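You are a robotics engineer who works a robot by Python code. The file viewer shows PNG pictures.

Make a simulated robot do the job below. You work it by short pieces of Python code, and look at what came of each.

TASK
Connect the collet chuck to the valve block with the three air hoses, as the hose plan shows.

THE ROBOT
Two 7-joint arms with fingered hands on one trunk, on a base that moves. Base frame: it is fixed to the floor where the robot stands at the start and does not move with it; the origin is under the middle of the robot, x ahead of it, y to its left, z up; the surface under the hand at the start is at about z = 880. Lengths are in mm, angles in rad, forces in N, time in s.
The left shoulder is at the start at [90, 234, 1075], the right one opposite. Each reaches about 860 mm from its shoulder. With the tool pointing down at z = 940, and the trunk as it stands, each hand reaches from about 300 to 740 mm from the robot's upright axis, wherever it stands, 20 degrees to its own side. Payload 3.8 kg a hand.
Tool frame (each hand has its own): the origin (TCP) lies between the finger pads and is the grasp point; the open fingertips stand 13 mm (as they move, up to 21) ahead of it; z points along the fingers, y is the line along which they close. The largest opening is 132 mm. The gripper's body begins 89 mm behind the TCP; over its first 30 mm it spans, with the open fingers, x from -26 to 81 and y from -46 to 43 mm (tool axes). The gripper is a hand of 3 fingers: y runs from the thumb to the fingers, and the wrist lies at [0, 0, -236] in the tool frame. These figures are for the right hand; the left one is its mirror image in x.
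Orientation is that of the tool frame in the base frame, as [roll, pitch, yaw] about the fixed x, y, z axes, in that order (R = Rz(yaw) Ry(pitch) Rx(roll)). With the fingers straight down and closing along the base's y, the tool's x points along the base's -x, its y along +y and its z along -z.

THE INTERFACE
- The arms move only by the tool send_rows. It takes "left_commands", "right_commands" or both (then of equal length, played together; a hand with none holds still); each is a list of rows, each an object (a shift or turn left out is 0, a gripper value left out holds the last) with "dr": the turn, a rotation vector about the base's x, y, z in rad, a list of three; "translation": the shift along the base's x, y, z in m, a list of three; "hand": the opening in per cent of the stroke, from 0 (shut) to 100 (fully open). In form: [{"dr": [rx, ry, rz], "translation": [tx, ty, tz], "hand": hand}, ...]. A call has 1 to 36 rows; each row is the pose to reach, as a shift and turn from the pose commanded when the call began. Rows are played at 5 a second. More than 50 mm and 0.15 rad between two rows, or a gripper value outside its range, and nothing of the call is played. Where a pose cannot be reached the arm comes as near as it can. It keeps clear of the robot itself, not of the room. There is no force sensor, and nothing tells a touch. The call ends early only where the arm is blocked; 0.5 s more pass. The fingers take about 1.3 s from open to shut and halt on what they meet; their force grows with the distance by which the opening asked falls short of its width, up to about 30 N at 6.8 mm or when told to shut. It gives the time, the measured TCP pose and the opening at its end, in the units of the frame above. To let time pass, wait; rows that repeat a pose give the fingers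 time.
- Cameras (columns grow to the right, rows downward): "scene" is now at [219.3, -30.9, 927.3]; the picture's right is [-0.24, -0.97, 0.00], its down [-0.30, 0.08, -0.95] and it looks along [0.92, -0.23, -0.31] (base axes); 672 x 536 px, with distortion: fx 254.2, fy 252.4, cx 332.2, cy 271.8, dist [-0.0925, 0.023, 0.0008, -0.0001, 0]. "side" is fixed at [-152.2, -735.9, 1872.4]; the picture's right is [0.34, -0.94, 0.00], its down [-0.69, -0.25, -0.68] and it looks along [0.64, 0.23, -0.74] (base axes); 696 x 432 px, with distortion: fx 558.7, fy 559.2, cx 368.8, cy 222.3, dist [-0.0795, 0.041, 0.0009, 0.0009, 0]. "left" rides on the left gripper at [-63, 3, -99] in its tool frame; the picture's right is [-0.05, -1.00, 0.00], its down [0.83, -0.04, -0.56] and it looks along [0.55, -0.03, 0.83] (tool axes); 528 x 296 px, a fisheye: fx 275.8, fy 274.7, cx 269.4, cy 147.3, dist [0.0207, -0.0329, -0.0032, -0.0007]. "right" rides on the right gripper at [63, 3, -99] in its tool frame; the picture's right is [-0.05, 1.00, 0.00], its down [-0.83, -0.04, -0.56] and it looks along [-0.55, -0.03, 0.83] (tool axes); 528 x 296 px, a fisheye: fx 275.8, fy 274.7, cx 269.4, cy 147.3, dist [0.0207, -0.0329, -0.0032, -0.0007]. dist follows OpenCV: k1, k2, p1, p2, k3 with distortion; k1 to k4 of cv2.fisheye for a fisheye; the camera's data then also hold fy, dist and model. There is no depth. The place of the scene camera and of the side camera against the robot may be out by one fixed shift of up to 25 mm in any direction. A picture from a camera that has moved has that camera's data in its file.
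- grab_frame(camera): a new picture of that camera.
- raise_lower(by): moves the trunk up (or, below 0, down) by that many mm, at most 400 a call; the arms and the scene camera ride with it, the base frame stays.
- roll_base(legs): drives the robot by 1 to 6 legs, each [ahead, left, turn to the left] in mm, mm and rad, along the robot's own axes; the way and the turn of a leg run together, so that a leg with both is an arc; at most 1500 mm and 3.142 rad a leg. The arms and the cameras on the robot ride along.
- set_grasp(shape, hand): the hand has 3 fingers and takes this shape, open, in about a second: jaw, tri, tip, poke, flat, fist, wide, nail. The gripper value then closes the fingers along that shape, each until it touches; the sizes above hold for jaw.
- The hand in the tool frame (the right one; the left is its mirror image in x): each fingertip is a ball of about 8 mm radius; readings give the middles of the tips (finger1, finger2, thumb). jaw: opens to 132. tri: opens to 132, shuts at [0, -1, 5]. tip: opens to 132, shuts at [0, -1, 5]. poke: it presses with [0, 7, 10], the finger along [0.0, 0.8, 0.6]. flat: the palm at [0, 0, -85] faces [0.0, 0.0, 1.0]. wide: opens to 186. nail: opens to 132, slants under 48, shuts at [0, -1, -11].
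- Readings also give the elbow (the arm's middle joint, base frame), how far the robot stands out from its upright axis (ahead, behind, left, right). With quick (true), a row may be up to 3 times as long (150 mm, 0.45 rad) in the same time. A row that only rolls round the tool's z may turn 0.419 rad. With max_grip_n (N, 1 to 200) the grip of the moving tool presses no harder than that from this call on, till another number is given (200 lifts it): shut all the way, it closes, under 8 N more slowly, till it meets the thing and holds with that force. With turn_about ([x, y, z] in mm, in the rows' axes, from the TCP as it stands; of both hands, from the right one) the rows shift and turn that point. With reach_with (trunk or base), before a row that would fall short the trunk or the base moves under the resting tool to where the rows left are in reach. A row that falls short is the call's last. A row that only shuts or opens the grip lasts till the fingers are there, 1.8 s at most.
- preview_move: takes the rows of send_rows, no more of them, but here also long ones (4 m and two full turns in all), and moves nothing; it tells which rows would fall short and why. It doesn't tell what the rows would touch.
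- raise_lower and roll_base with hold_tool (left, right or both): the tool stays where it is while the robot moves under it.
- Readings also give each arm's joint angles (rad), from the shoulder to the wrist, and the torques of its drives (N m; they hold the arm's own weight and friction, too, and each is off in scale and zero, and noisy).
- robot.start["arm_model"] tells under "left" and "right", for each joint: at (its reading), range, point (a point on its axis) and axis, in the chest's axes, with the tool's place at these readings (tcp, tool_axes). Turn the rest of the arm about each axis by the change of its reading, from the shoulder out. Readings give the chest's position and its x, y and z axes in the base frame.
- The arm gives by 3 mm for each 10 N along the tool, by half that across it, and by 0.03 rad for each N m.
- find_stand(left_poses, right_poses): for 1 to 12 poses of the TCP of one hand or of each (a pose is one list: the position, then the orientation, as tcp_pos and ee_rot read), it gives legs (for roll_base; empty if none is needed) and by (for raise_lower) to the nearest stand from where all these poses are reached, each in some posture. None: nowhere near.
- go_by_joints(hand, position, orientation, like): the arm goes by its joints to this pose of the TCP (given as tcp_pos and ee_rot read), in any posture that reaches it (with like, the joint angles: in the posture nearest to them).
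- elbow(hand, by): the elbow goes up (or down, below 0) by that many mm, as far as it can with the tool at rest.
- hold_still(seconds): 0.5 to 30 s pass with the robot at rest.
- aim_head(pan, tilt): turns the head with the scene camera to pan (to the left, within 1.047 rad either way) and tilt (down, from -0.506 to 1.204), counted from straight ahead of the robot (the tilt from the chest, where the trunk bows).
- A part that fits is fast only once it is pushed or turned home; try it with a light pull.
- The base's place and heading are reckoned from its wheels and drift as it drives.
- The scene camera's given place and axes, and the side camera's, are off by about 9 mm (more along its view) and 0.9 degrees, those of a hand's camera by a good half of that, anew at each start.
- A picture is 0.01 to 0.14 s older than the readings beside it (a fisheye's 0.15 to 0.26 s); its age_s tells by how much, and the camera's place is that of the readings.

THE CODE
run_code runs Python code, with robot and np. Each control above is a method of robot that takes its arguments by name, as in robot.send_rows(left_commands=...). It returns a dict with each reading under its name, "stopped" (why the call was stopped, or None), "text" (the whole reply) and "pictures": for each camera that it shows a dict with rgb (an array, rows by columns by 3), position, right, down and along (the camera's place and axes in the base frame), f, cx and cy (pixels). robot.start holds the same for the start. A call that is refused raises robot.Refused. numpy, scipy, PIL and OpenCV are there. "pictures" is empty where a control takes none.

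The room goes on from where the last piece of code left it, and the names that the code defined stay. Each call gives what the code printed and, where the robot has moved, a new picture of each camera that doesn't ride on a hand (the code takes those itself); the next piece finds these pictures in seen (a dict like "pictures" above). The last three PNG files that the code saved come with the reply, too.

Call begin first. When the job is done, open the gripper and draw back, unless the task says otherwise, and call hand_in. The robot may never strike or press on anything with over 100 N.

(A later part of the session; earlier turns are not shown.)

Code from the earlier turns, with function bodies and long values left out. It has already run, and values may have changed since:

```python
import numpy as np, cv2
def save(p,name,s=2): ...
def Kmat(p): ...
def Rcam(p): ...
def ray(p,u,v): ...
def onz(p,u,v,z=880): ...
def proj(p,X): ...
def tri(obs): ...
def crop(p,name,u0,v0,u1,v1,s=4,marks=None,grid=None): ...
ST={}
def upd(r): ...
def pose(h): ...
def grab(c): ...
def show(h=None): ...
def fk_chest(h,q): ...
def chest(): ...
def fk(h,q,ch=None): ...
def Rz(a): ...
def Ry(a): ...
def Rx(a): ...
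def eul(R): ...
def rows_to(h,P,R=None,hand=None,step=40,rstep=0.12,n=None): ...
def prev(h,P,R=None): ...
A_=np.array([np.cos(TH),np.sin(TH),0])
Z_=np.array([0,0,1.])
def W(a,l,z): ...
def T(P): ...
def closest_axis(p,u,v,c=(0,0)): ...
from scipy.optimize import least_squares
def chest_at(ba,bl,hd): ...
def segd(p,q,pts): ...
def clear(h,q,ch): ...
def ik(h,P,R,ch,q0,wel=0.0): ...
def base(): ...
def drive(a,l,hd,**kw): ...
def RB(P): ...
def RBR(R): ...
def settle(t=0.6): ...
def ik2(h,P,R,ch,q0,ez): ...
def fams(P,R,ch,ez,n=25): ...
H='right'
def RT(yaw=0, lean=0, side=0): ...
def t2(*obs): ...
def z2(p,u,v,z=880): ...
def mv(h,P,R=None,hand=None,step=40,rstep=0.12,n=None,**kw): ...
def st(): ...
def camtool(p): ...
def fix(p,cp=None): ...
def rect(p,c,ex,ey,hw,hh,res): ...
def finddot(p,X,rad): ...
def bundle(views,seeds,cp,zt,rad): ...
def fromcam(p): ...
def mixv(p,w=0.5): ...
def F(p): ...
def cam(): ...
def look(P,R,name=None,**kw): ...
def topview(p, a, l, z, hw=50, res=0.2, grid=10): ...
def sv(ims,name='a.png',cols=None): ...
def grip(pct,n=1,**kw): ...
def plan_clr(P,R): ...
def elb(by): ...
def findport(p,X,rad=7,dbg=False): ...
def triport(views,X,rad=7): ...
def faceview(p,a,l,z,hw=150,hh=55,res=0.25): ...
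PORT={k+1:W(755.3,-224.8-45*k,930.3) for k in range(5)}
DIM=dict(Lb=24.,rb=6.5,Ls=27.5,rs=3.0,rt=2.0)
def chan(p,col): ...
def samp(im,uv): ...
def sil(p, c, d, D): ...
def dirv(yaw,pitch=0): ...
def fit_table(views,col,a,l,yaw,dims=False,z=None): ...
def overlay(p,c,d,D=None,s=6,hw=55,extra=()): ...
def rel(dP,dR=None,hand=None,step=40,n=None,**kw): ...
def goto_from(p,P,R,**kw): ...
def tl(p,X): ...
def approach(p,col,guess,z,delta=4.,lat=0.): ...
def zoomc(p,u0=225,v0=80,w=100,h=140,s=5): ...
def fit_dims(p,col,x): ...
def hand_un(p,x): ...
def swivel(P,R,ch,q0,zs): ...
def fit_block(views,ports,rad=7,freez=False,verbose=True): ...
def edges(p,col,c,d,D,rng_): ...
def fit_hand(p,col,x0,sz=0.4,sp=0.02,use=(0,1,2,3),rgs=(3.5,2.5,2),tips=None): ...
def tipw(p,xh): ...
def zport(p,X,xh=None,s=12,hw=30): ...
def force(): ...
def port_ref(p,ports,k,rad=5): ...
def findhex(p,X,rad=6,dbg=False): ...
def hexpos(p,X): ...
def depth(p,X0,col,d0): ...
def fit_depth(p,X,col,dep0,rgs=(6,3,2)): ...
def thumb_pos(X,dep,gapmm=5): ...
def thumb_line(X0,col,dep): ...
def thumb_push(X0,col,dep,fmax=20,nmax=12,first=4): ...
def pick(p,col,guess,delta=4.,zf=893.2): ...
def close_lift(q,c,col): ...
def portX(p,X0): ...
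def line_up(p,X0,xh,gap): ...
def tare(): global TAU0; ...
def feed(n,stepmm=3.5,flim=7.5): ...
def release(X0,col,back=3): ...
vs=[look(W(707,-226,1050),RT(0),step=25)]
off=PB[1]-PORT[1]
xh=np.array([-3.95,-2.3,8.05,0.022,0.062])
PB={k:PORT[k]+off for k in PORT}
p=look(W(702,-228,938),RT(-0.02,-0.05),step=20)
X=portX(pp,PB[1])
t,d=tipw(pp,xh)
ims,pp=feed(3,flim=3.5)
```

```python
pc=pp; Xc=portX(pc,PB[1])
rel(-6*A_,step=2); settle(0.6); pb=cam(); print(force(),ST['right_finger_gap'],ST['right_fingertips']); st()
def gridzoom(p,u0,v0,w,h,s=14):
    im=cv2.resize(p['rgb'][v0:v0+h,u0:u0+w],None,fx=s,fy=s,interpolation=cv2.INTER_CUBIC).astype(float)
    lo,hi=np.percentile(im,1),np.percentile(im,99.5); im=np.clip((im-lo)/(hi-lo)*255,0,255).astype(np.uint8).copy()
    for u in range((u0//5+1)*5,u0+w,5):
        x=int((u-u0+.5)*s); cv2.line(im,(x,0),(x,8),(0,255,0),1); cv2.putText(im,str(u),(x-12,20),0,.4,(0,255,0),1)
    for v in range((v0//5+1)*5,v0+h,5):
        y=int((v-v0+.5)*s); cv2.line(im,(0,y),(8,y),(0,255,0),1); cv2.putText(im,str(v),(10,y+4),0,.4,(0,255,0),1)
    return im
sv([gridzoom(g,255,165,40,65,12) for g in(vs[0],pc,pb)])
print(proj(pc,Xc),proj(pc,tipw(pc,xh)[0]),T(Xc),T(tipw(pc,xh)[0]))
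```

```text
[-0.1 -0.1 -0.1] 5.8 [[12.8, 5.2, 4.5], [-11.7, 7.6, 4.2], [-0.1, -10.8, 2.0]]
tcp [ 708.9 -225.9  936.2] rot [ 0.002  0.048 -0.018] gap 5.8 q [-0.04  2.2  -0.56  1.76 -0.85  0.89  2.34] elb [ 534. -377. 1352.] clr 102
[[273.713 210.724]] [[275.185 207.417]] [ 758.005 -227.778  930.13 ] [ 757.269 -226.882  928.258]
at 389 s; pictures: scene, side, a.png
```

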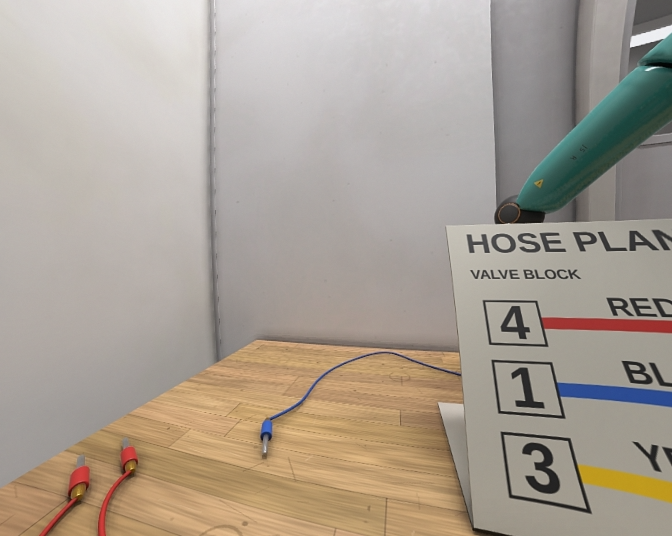

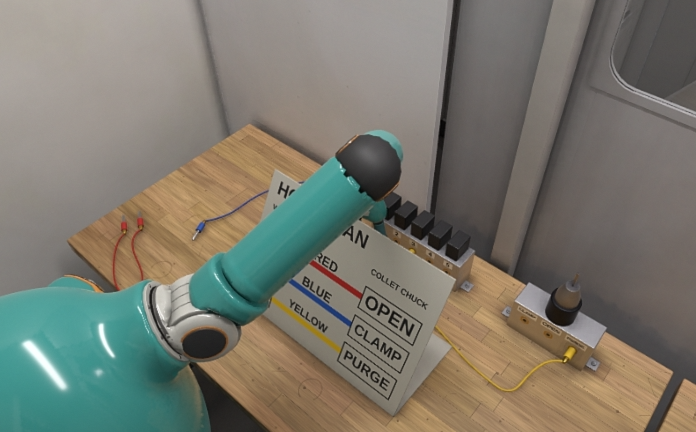

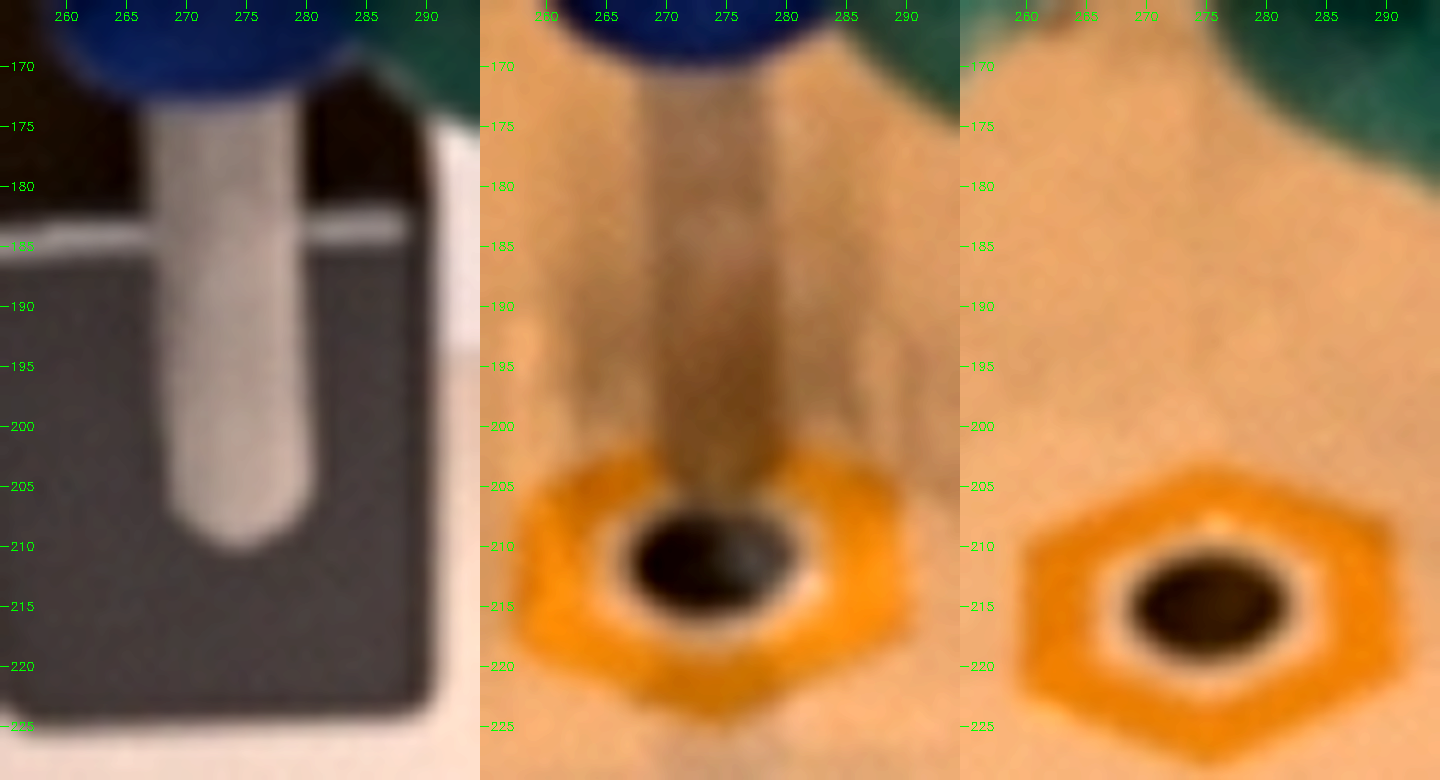

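```python
save(pb,'a.png')
mv(H,W(708,-226,1000),RT(0),step=15,hand=20); settle(0.7); p=cam(); save(p,'b.png'); st()
```

```text
tcp [ 707.8 -226.2  999.9] rot [-0.001  0.003  0.005] gap 24.9 q [ 0.11  2.37 -0.68  1.8  -0.73  0.92  2.25] elb [ 501. -367. 1397.] clr 137
at 391 s; pictures: scene, side, a.png, b.png
```

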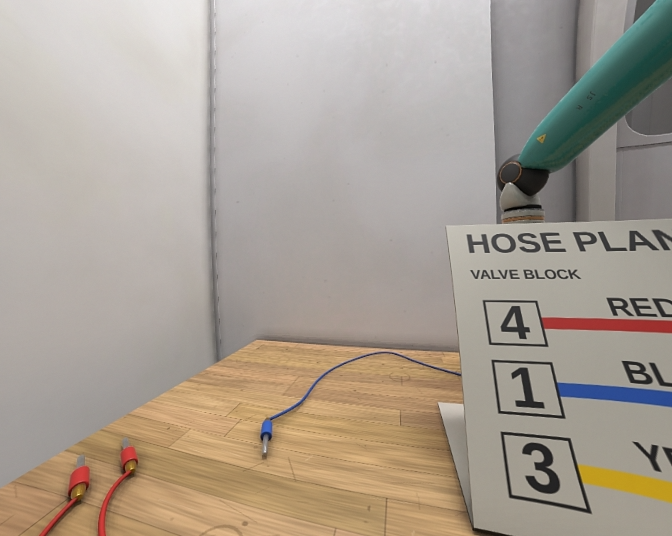

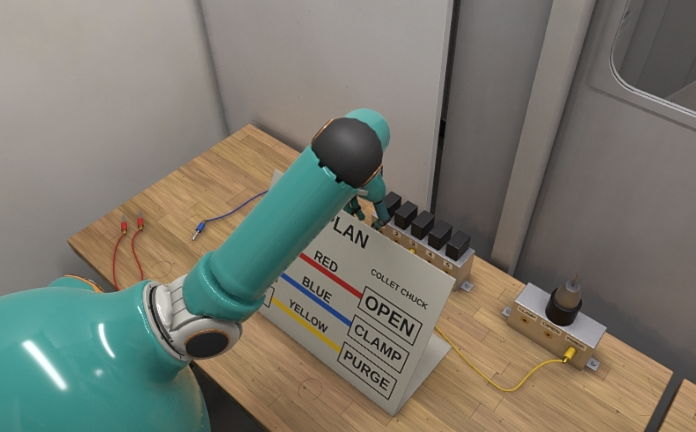

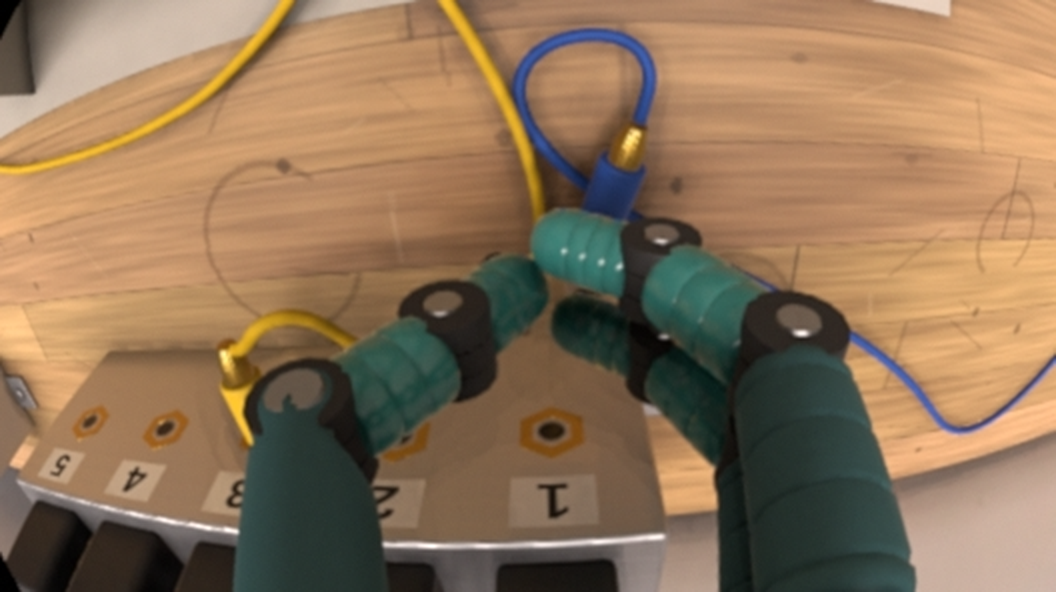

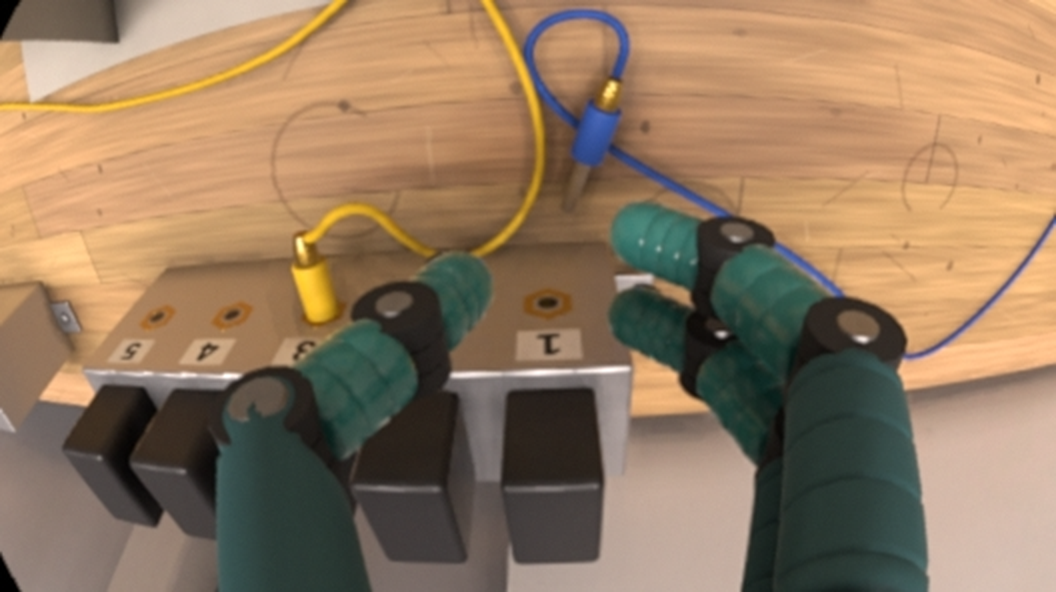

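```python
def fit_free(views,col,x0,rgs=(8,5,3,2),sz=5,sp=0.2):
    x=np.array(x0,float); x0=x.copy()
    un=lambda x:(W(*x[:3]),dirv(x[3],x[4]),DIM)
    for rg in rgs:
        Es=[edges(p,col,*un(x),rg) for p in views]
        def f(y): return np.concatenate([w*((proj(p,sil(p,*un(y))[0])-E)*n).sum(1)/0.5 for p,(E,n,w,K) in zip(views,Es)]+[(y-x)*0.01,[(y[2]-x0[2])/sz,(y[4]-x0[4])/sp]])
        s=least_squares(f,x,loss='soft_l1',f_scale=2,x_scale=[1,1,1,.03,.03]); x=s.x
    print('free fit',x.round(3),'rms',(0.5*np.sqrt((s.fun**2).sum()/sum(e[2].sum() for e in Es))).round(2))
    return x,un(x)
v1=p
v2=look(W(715,-262,985),RT(-0.3),step=20); st()
v3=look(W(712,-165,975),RT(-0.35),step=20); elb(60); st()
v4=look(W(705,-208,950),RT(-0.38),step=20); st()
sv([topview(g,700,-210,891,hw=45,res=0.25) for g in(v1,v2,v3,v4)])
```

```text
tcp [ 713.2 -263.3  985.3] rot [-0.002  0.001 -0.302] gap 24.9 q [ 0.12  2.39 -0.81  1.8  -0.66  0.85  2.42] elb [ 499. -372. 1396.] clr 131
tcp [ 713.1 -164.4  972.4] rot [ 0.003  0.    -0.351] gap 25.2 q [-0.4   2.53 -0.35  1.72 -0.41  0.77  2.5 ] elb [ 514. -279. 1402.] clr 124
tcp [ 702.9 -206.3  951.3] rot [-0.003 -0.007 -0.385] gap 25.2 q [-0.29  2.44 -0.47  1.81 -0.56  0.71  2.57] elb [ 519. -314. 1397.] clr 103
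at 398 s; pictures: scene, side, a.png
```

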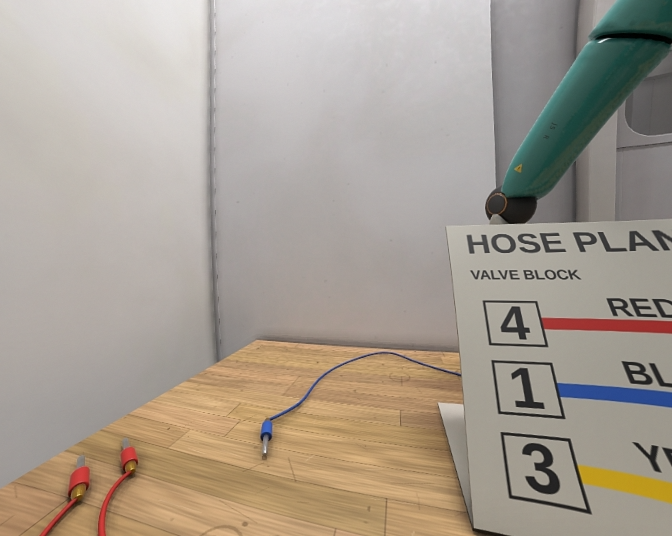

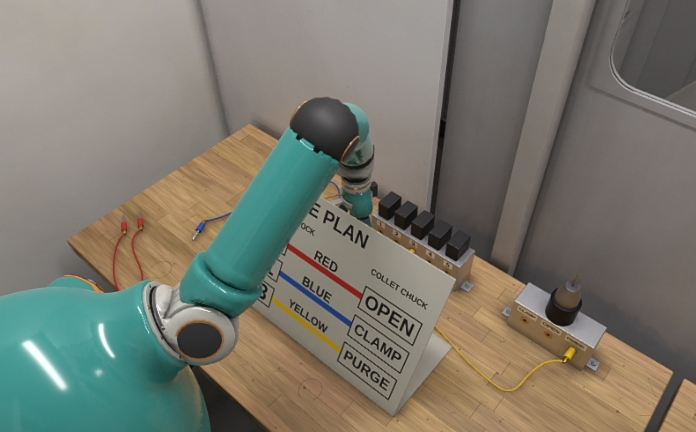

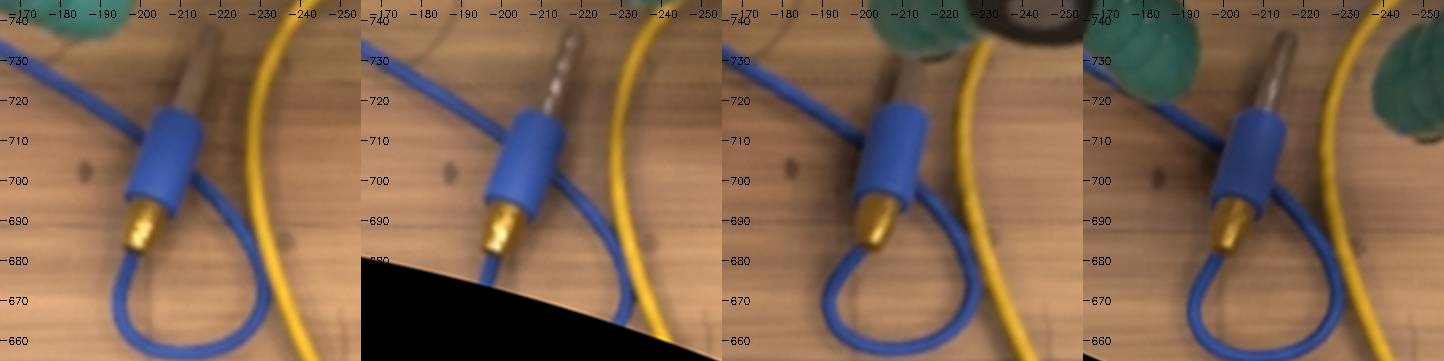

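```python
vv=[v1,v2,v3,v4]
x,m=fit_free(vv,'b',[704,-205.5,892,-0.33,-0.2],rgs=(5,3,2,2))
sv([overlay(g,*m,s=4,hw=50) for g in vv])
```

```text
free fit [ 702.895 -205.995  892.367   -0.298   -0.207] rms 0.64
at 398 s; pictures: a.png
```

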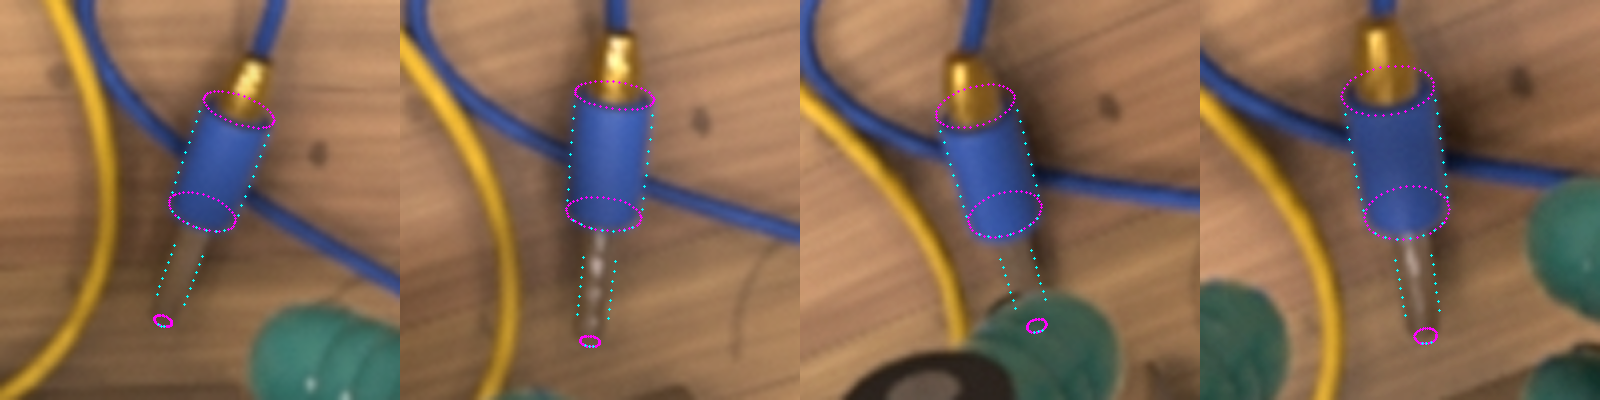

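```python
c,d,_=m; Rg=RT(-0.3,-0.2)
def tgt_tcp(c,R,v): return c-R@np.array(v,float)
q=goto_from(v4,tgt_tcp(c,Rg,[-3.5,0,42])-6*A_,Rg,step=10); st()
x,m=fit_free(vv+[q],'b',x,rgs=(3,2,2)); c,d,_=m
q=goto_from(q,tgt_tcp(c,Rg,[-3.5,0,20]),Rg,step=8); st(); tare(); vv.append(q)
x1,m1=fit_free([q],'b',x,rgs=(4,3,2),sz=0.2,sp=0.005); print('in tool',tl(q,m1[0]),q['Rt'].T@m1[1])
sv([overlay(q,*m1,hw=68)]); save(q,'b.png')
```

```text
tcp [ 703.2 -209.4  934.1] rot [-0.005  0.203 -0.303] gap 25.2 q [-0.39  2.23 -0.3   1.6  -0.55  0.98  2.4 ] elb [ 549. -351. 1347.] clr 114
free fit [ 702.833 -206.017  892.216   -0.302   -0.198] rms 0.59
tcp [ 704.  -207.3  913.1] rot [ 0.009  0.201 -0.298] gap 25.2 q [-0.48  2.17 -0.2   1.59 -0.61  0.95  2.44] elb [ 555. -355. 1327.] clr 101
free fit [ 703.611 -206.892  892.171   -0.298   -0.196] rms 0.45
in tool [-3.29  -0.45  20.965] [-1.     0.001 -0.005]
at 401 s; pictures: scene, side, a.png, b.png
```

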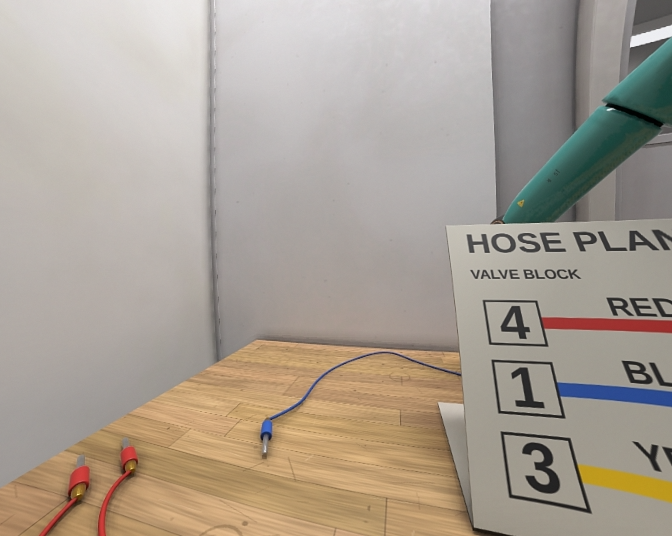

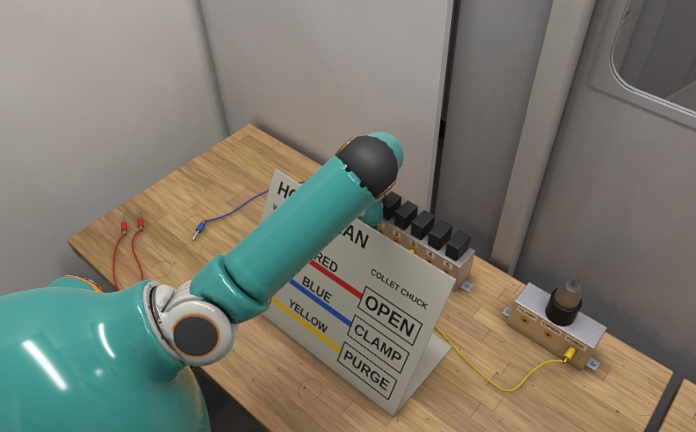

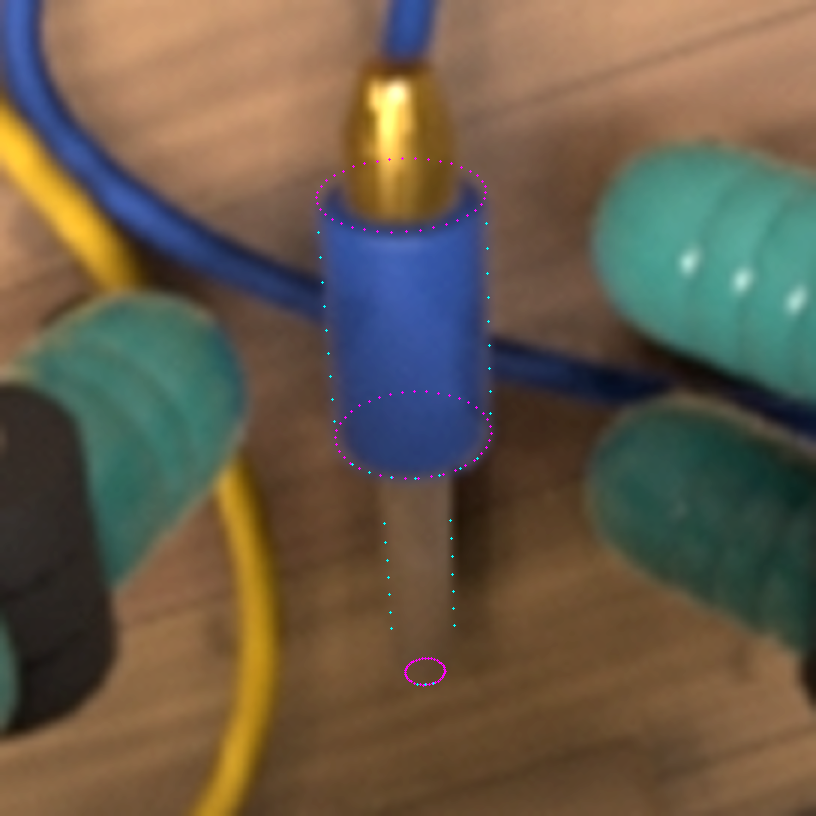

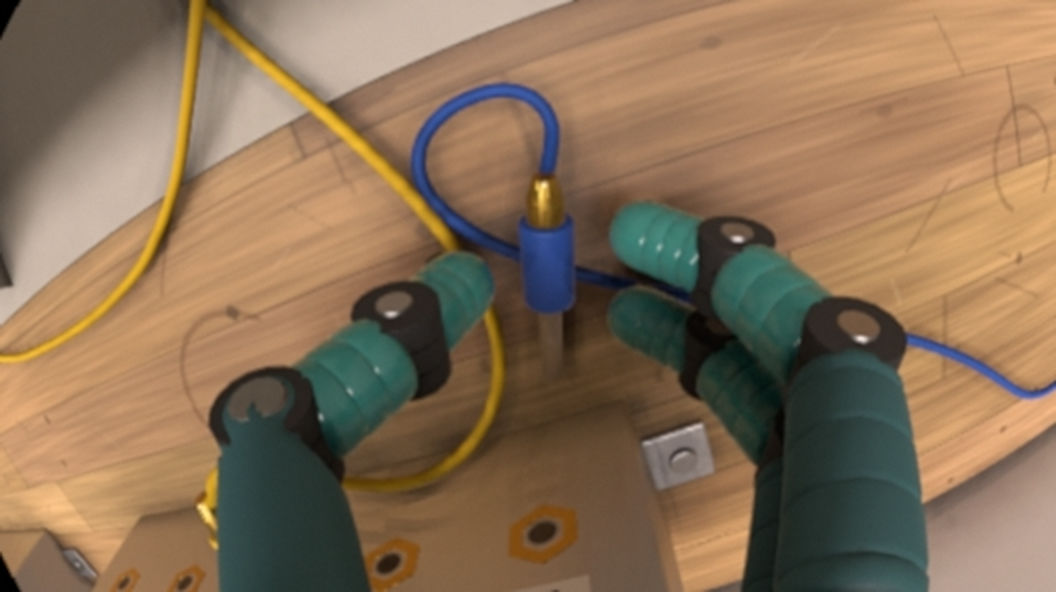

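```python
grip(16); settle(0.5)
q=goto_from(q,tgt_tcp(m1[0],Rg,[-3.0,0,9]),Rg,step=5); st(); print(force())
x2,m2=fit_free([q],'b',x1,rgs=(4,3,2),sz=0.2,sp=0.005); print('in tool',tl(q,m2[0]),q['Rt'].T@m2[1]); i1=overlay(q,*m2,hw=68)
q=goto_from(q,tgt_tcp(m2[0],Rg,[-3.0,0,5.5]),Rg,step=3); st(); print(force(),ST['right_fingertips'])
x2,m2=fit_free([q],'b',x1,rgs=(4,3,2),sz=0.2,sp=0.005); print('in tool',tl(q,m2[0]),q['Rt'].T@m2[1])
sv([i1,overlay(q,*m2,hw=68)])
```

```text
tcp [ 701.8 -206.4  901.4] rot [-0.003  0.204 -0.293] gap 21.4 q [-0.59  2.16 -0.1   1.58 -0.63  0.93  2.44] elb [ 558. -354. 1325.] clr 94
[-0.2  0.1 -1. ]
free fit [ 703.482 -206.078  892.192   -0.3     -0.191] rms 0.5
in tool [-3.177  0.427  8.45 ] [-1.    -0.007 -0.013]
tcp [ 700.7 -204.   898.8] rot [ 0.002  0.194 -0.307] gap 21.6 q [-0.59  2.17 -0.1   1.59 -0.63  0.91  2.46] elb [ 558. -350. 1324.] clr 93
[-0.2  0.4 -3.8] [[12.2, 18.7, 5.6], [-12.1, 17.6, 4.7], [0.6, -19.7, 3.7]]
free fit [ 702.669 -206.064  892.262   -0.301   -0.139] rms 1.09
in tool [-3.342 -1.558  6.153] [-0.998  0.005 -0.055]
at 405 s; pictures: scene, side, a.png
```

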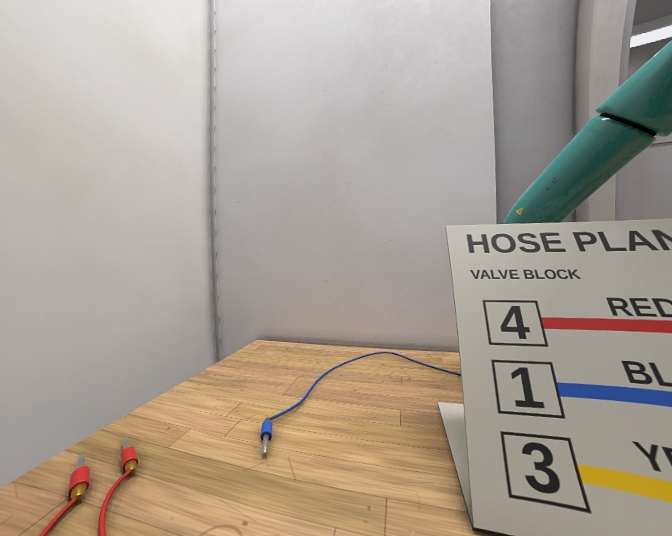

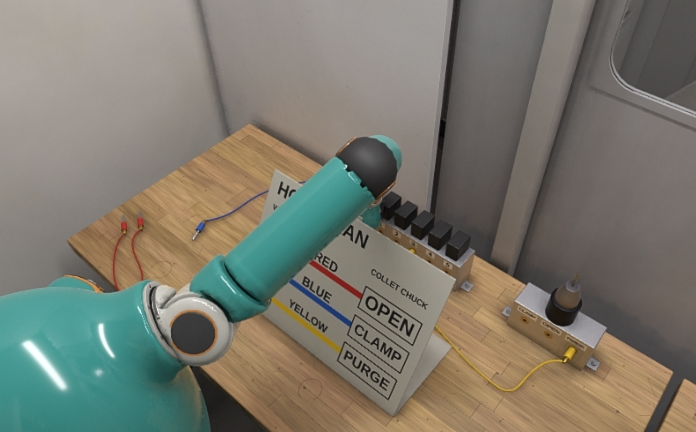

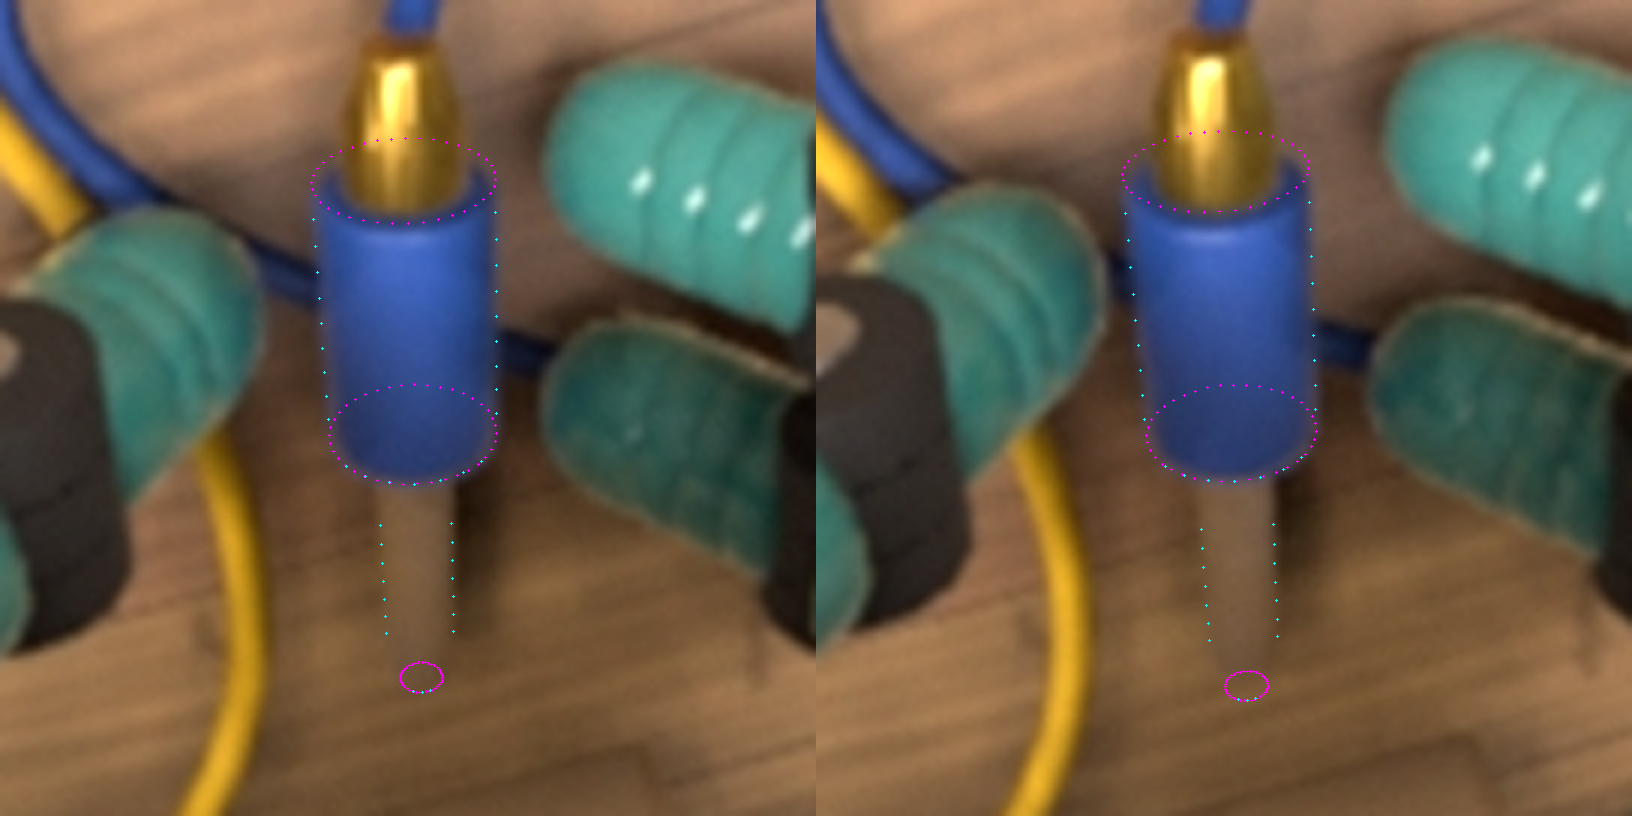

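```python
grip(0,max_grip_n=7); settle(0.5); g2=cam(); print(ST['right_finger_gap'],ST['right_fingertips'])
rel(25*Z_,step=8); settle(0.6); g3=cam(); print(ST['right_finger_gap'],ST['right_fingertips']); st()
x0=[-3.3,-0.8,6.2,0,0]
fit_hand(g2,'b',x0,rgs=(5,3,2)); xh=fit_hand(g3,'b',x0,rgs=(5,3,2))
sv([overlay(g,*hand_un(g,xh),hw=68) for g in(g2,g3)]); save(g3,'b.png')
```

```text
7.9 [[12.3, 13.2, 6.5], [-12.1, 14.6, 5.3], [0.2, -12.7, 4.2]]
7.5 [[10.9, 13.4, 5.8], [-11.8, 14.6, 5.2], [0.2, -12.7, 4.2]]
tcp [ 702.4 -206.6  923.7] rot [ 0.002  0.194 -0.306] gap 7.5 q [-0.42  2.2  -0.26  1.61 -0.6   0.95  2.44] elb [ 552. -351. 1342.] clr 107
hand fit [-2.841  1.544  6.383  0.023 -0.02 ] tip [-43.82   2.49   7.2 ] rms 0.55 [ 5 12  6  3]
hand fit [-2.608  1.291  6.225 -0.012 -0.007] tip [-43.6   0.8   6.5] rms 0.41 [ 4 12  6  3]
at 408 s; pictures: scene, side, a.png, b.png
```

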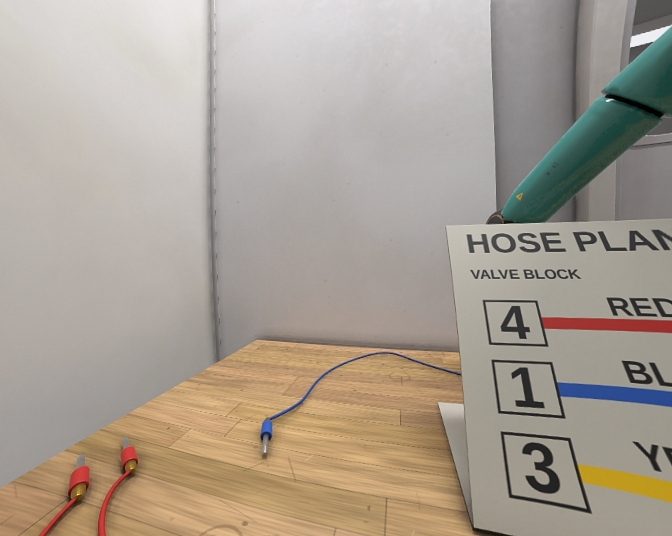

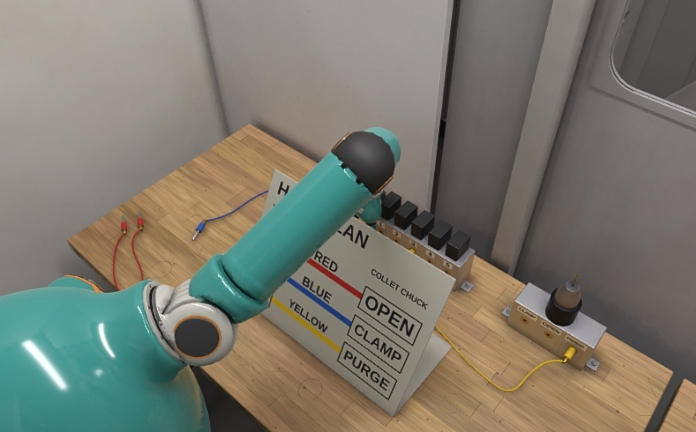

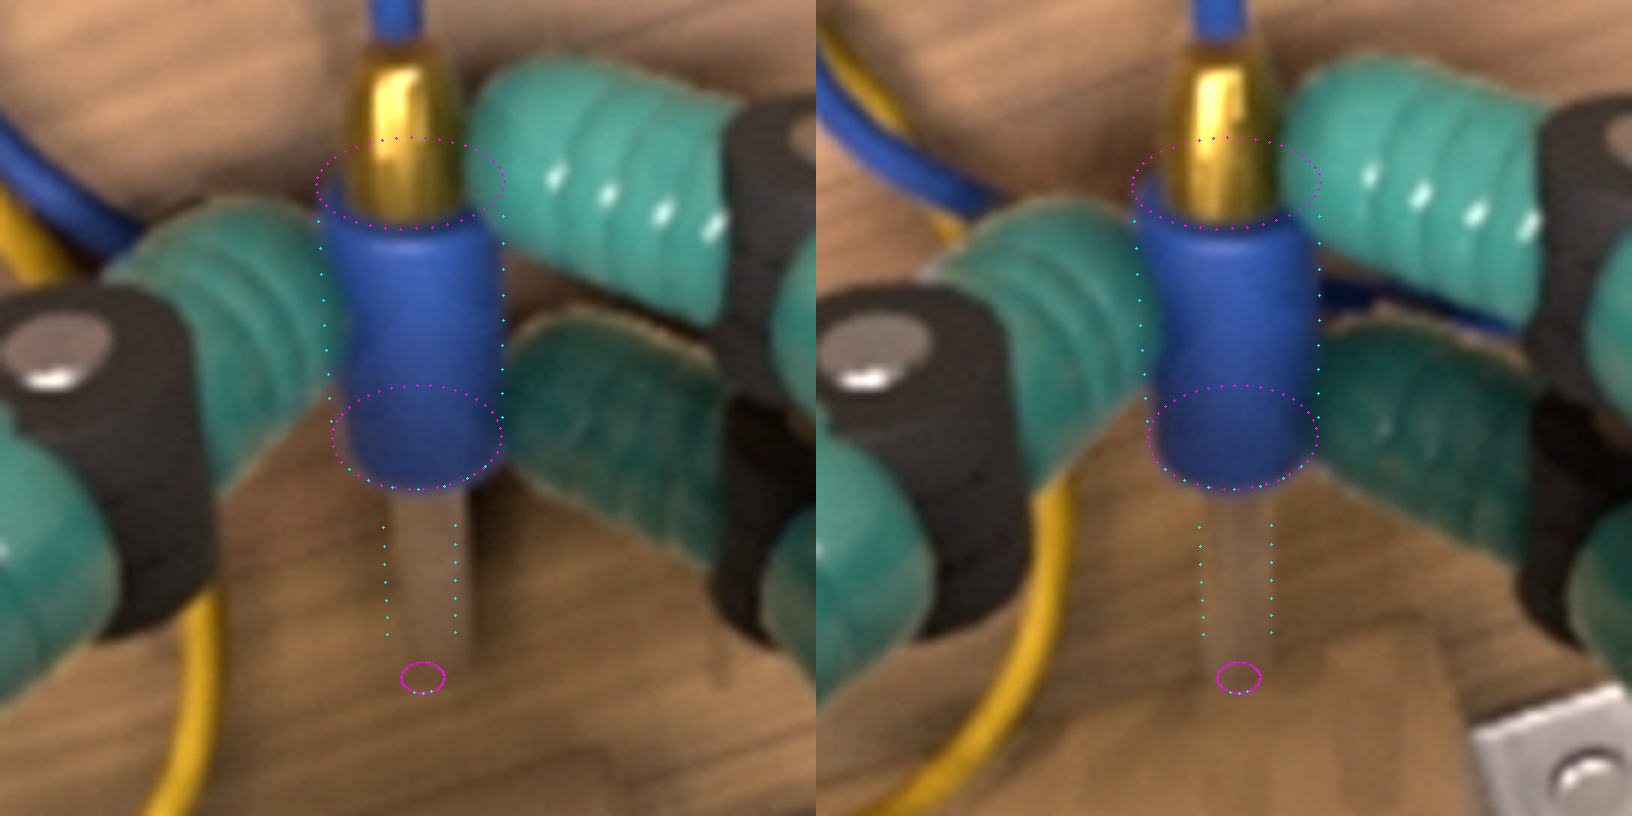

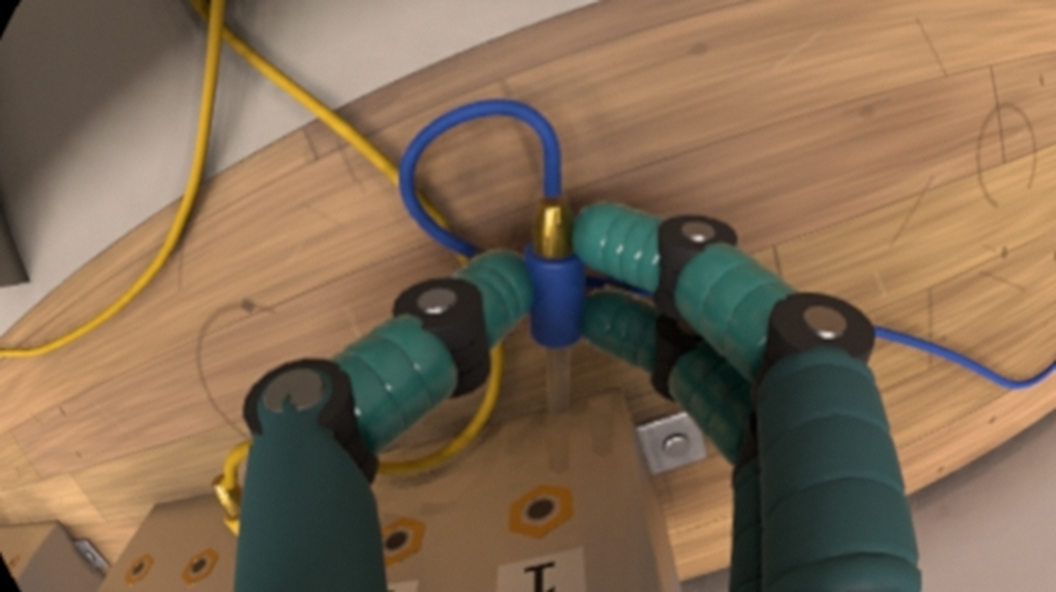

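```python
mv(H,W(703,-215,945),RT(-0.15,-0.1),step=10,rstep=0.06)
p=look(W(702,-229.5,937),RT(0.01,0),step=10,rstep=0.06); st(); tare(); print(ST['right_fingertips'])
x=fit_hand(p,'b',xh,use=(0,1,2))
X=portX(p,PB[1]); t,d=tipw(p,xh); print(T(X),T(X-t),T(d))
sv([overlay(p,*hand_un(p,xh),hw=68,extra=[X]),cv2.resize(gridzoom(p,255,165,40,65,12),(502,816))])
```

```text
tcp [ 700.7 -226.5  937.9] rot [-0.001 -0.001  0.01 ] gap 7.5 q [-0.17  2.35 -0.56  1.84 -0.7   0.71  2.24] elb [ 522. -346. 1384.] clr 94
[[10.9, 13.4, 5.8], [-11.8, 14.6, 5.2], [0.2, -12.7, 4.2]]
hand fit [-2.703  0.885  6.346  0.006 -0.012] tip [-43.7    1.12   6.83] rms 0.49 [4 8 7 0]
[ 757.898 -226.895  930.053] [12.725 -1.644 -1.642] [ 1.    -0.002 -0.005]
at 411 s; pictures: scene, side, a.png
```

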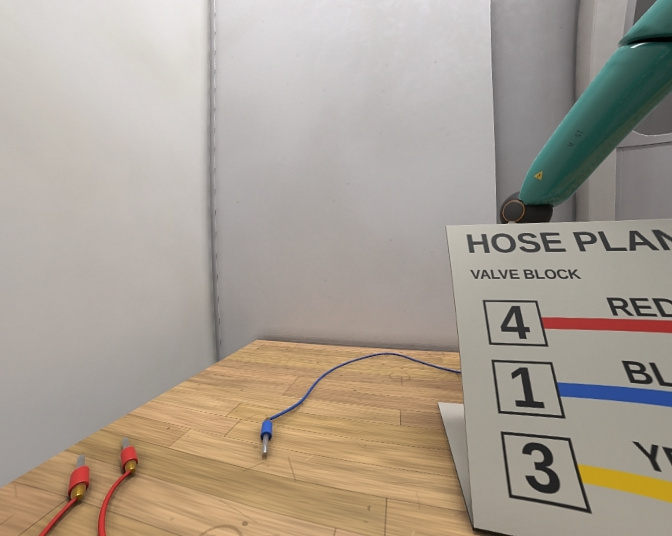

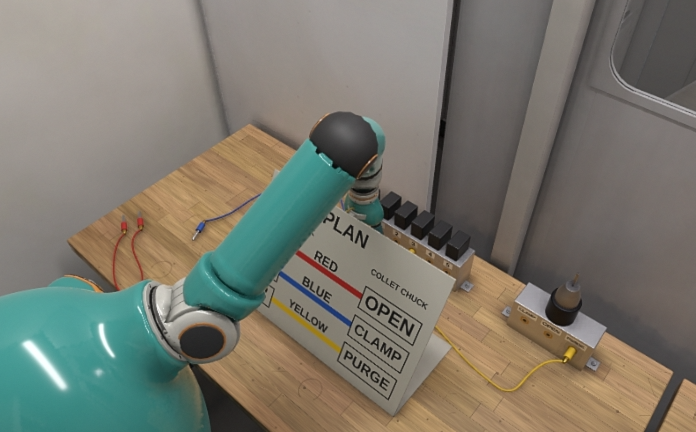

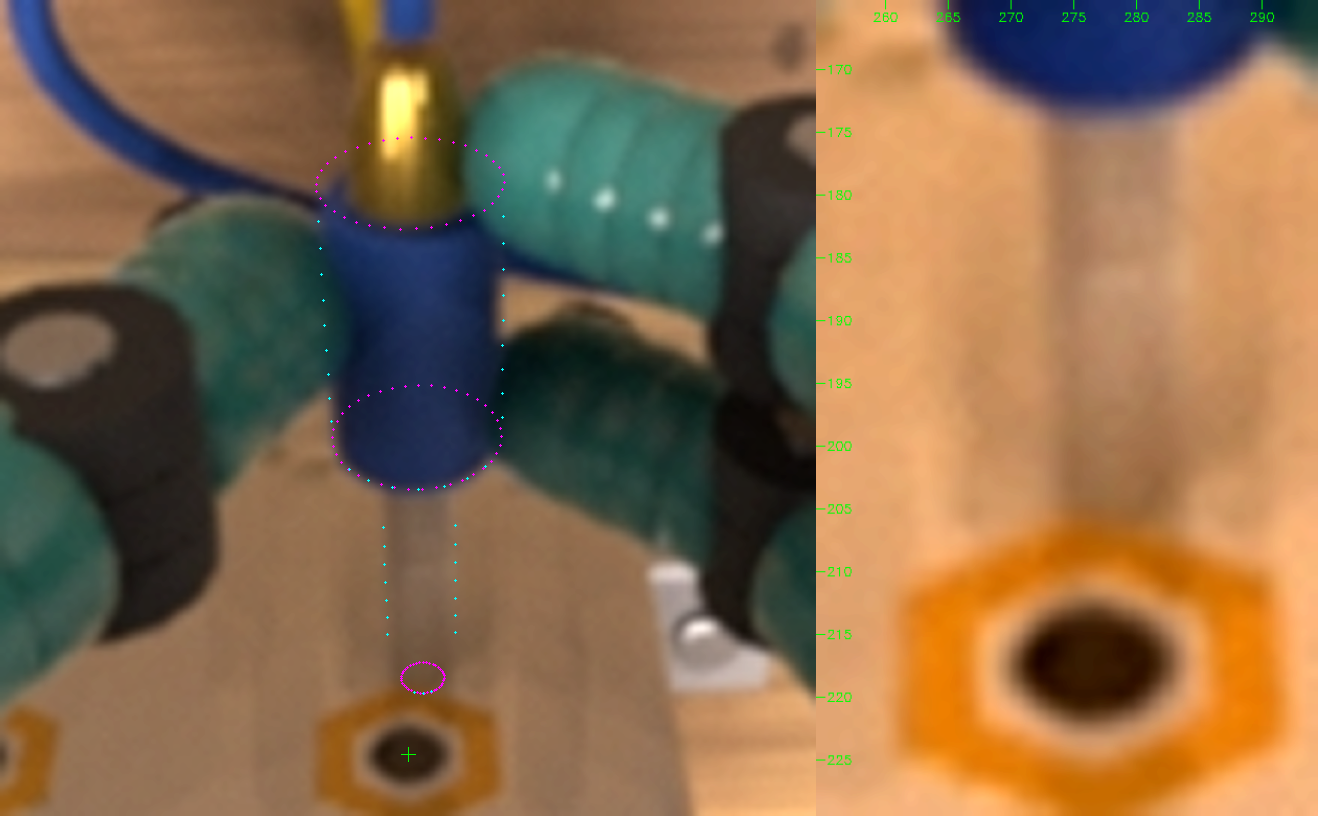

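```python
rel(X-t-5*A_+0.3*Z_,step=2.5); settle(0.6); pp=cam(); X=portX(pp,PB[1]); t,d=tipw(pp,xh); print(T(X-t),force()); i0=zoomc(pp,240,90,75,140,4)
e=X-t; e=e-A_*(e@A_)
rel(3*A_+e*0.7,step=1.5); settle(0.5); pp=cam(); print(T(pp['tcp']),force()); i1=zoomc(pp,240,90,75,140,4)
ims=[]
if force()[0]<1.5: ims,pp=feed(3,stepmm=2.2,flim=1.5)
sv([i0,i1]+ims)
```

```text
[ 5.08   0.355 -0.517] [-0.   0.1  0.5]
[ 712.403 -229.263  937.225] [0.1 0.1 0.5]
[ 714.6 -230.2  936.8] F [ 0.6 -0.   0.6] 7.5
[ 717.2 -228.9  937.3] F [-0.  -0.3  0. ] 7.5
[ 718.5 -228.6  936.1] F [0.3 0.  0.4] 7.5
at 418 s; pictures: scene, side, a.png
```

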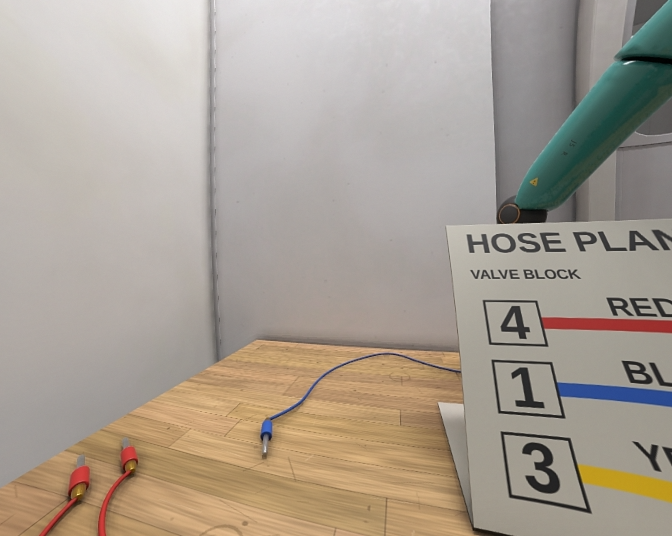

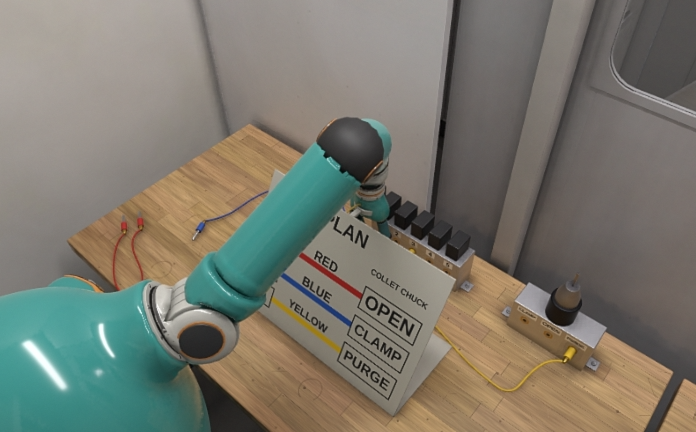

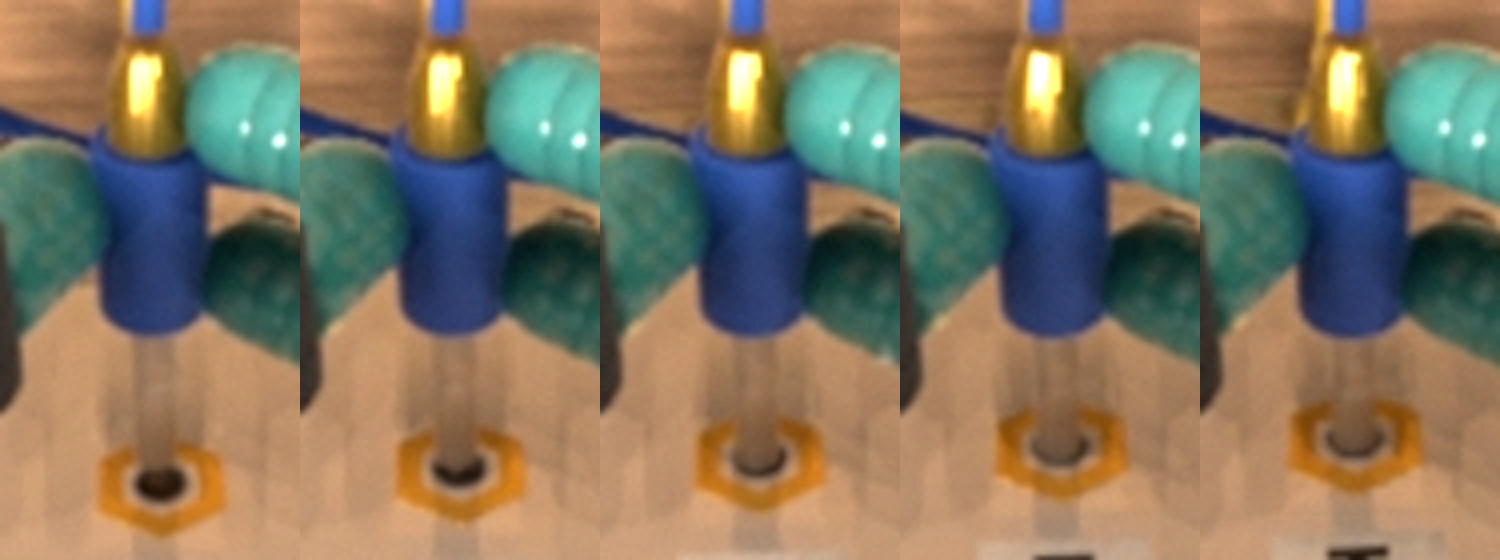

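```python
def feed(n,stepmm=3.5,flim=7.5,amax=726):
    ims=[]
    for i in range(n):
        rel(stepmm*A_,step=1.8); settle(0.5); pp=cam(); Fv=force(); print(T(pp['tcp']).round(1),'F',Fv,ST['right_finger_gap']); ims.append(zoomc(pp,240,90,75,140,4))
        if Fv[0]>flim or T(pp['tcp'])[0]>amax: break
    return ims,pp
rel(2*A_); grip(0,max_grip_n=22)
ims,pp=feed(6,stepmm=3,flim=9,amax=729)
p,x,m,X=release(PB[1],'b',back=force()[0]*0.55)
sv(ims); sv([overlay(p,*m,extra=[X])],'b.png')
```

```text
[ 722.1 -229.   936.1] F [ 1.9 -1.   1. ] 7.8
[ 724.4 -227.8  936.5] F [ 4.7 -1.2  1.2] 7.8
[ 729.2 -229.5  936.4] F [ 2.9 -1.   1.2] 7.8
released: depth [14.92 -0.27 -0.  ] F [0.  0.1 1.2]
at 425 s; pictures: scene, side, a.png, b.png
```

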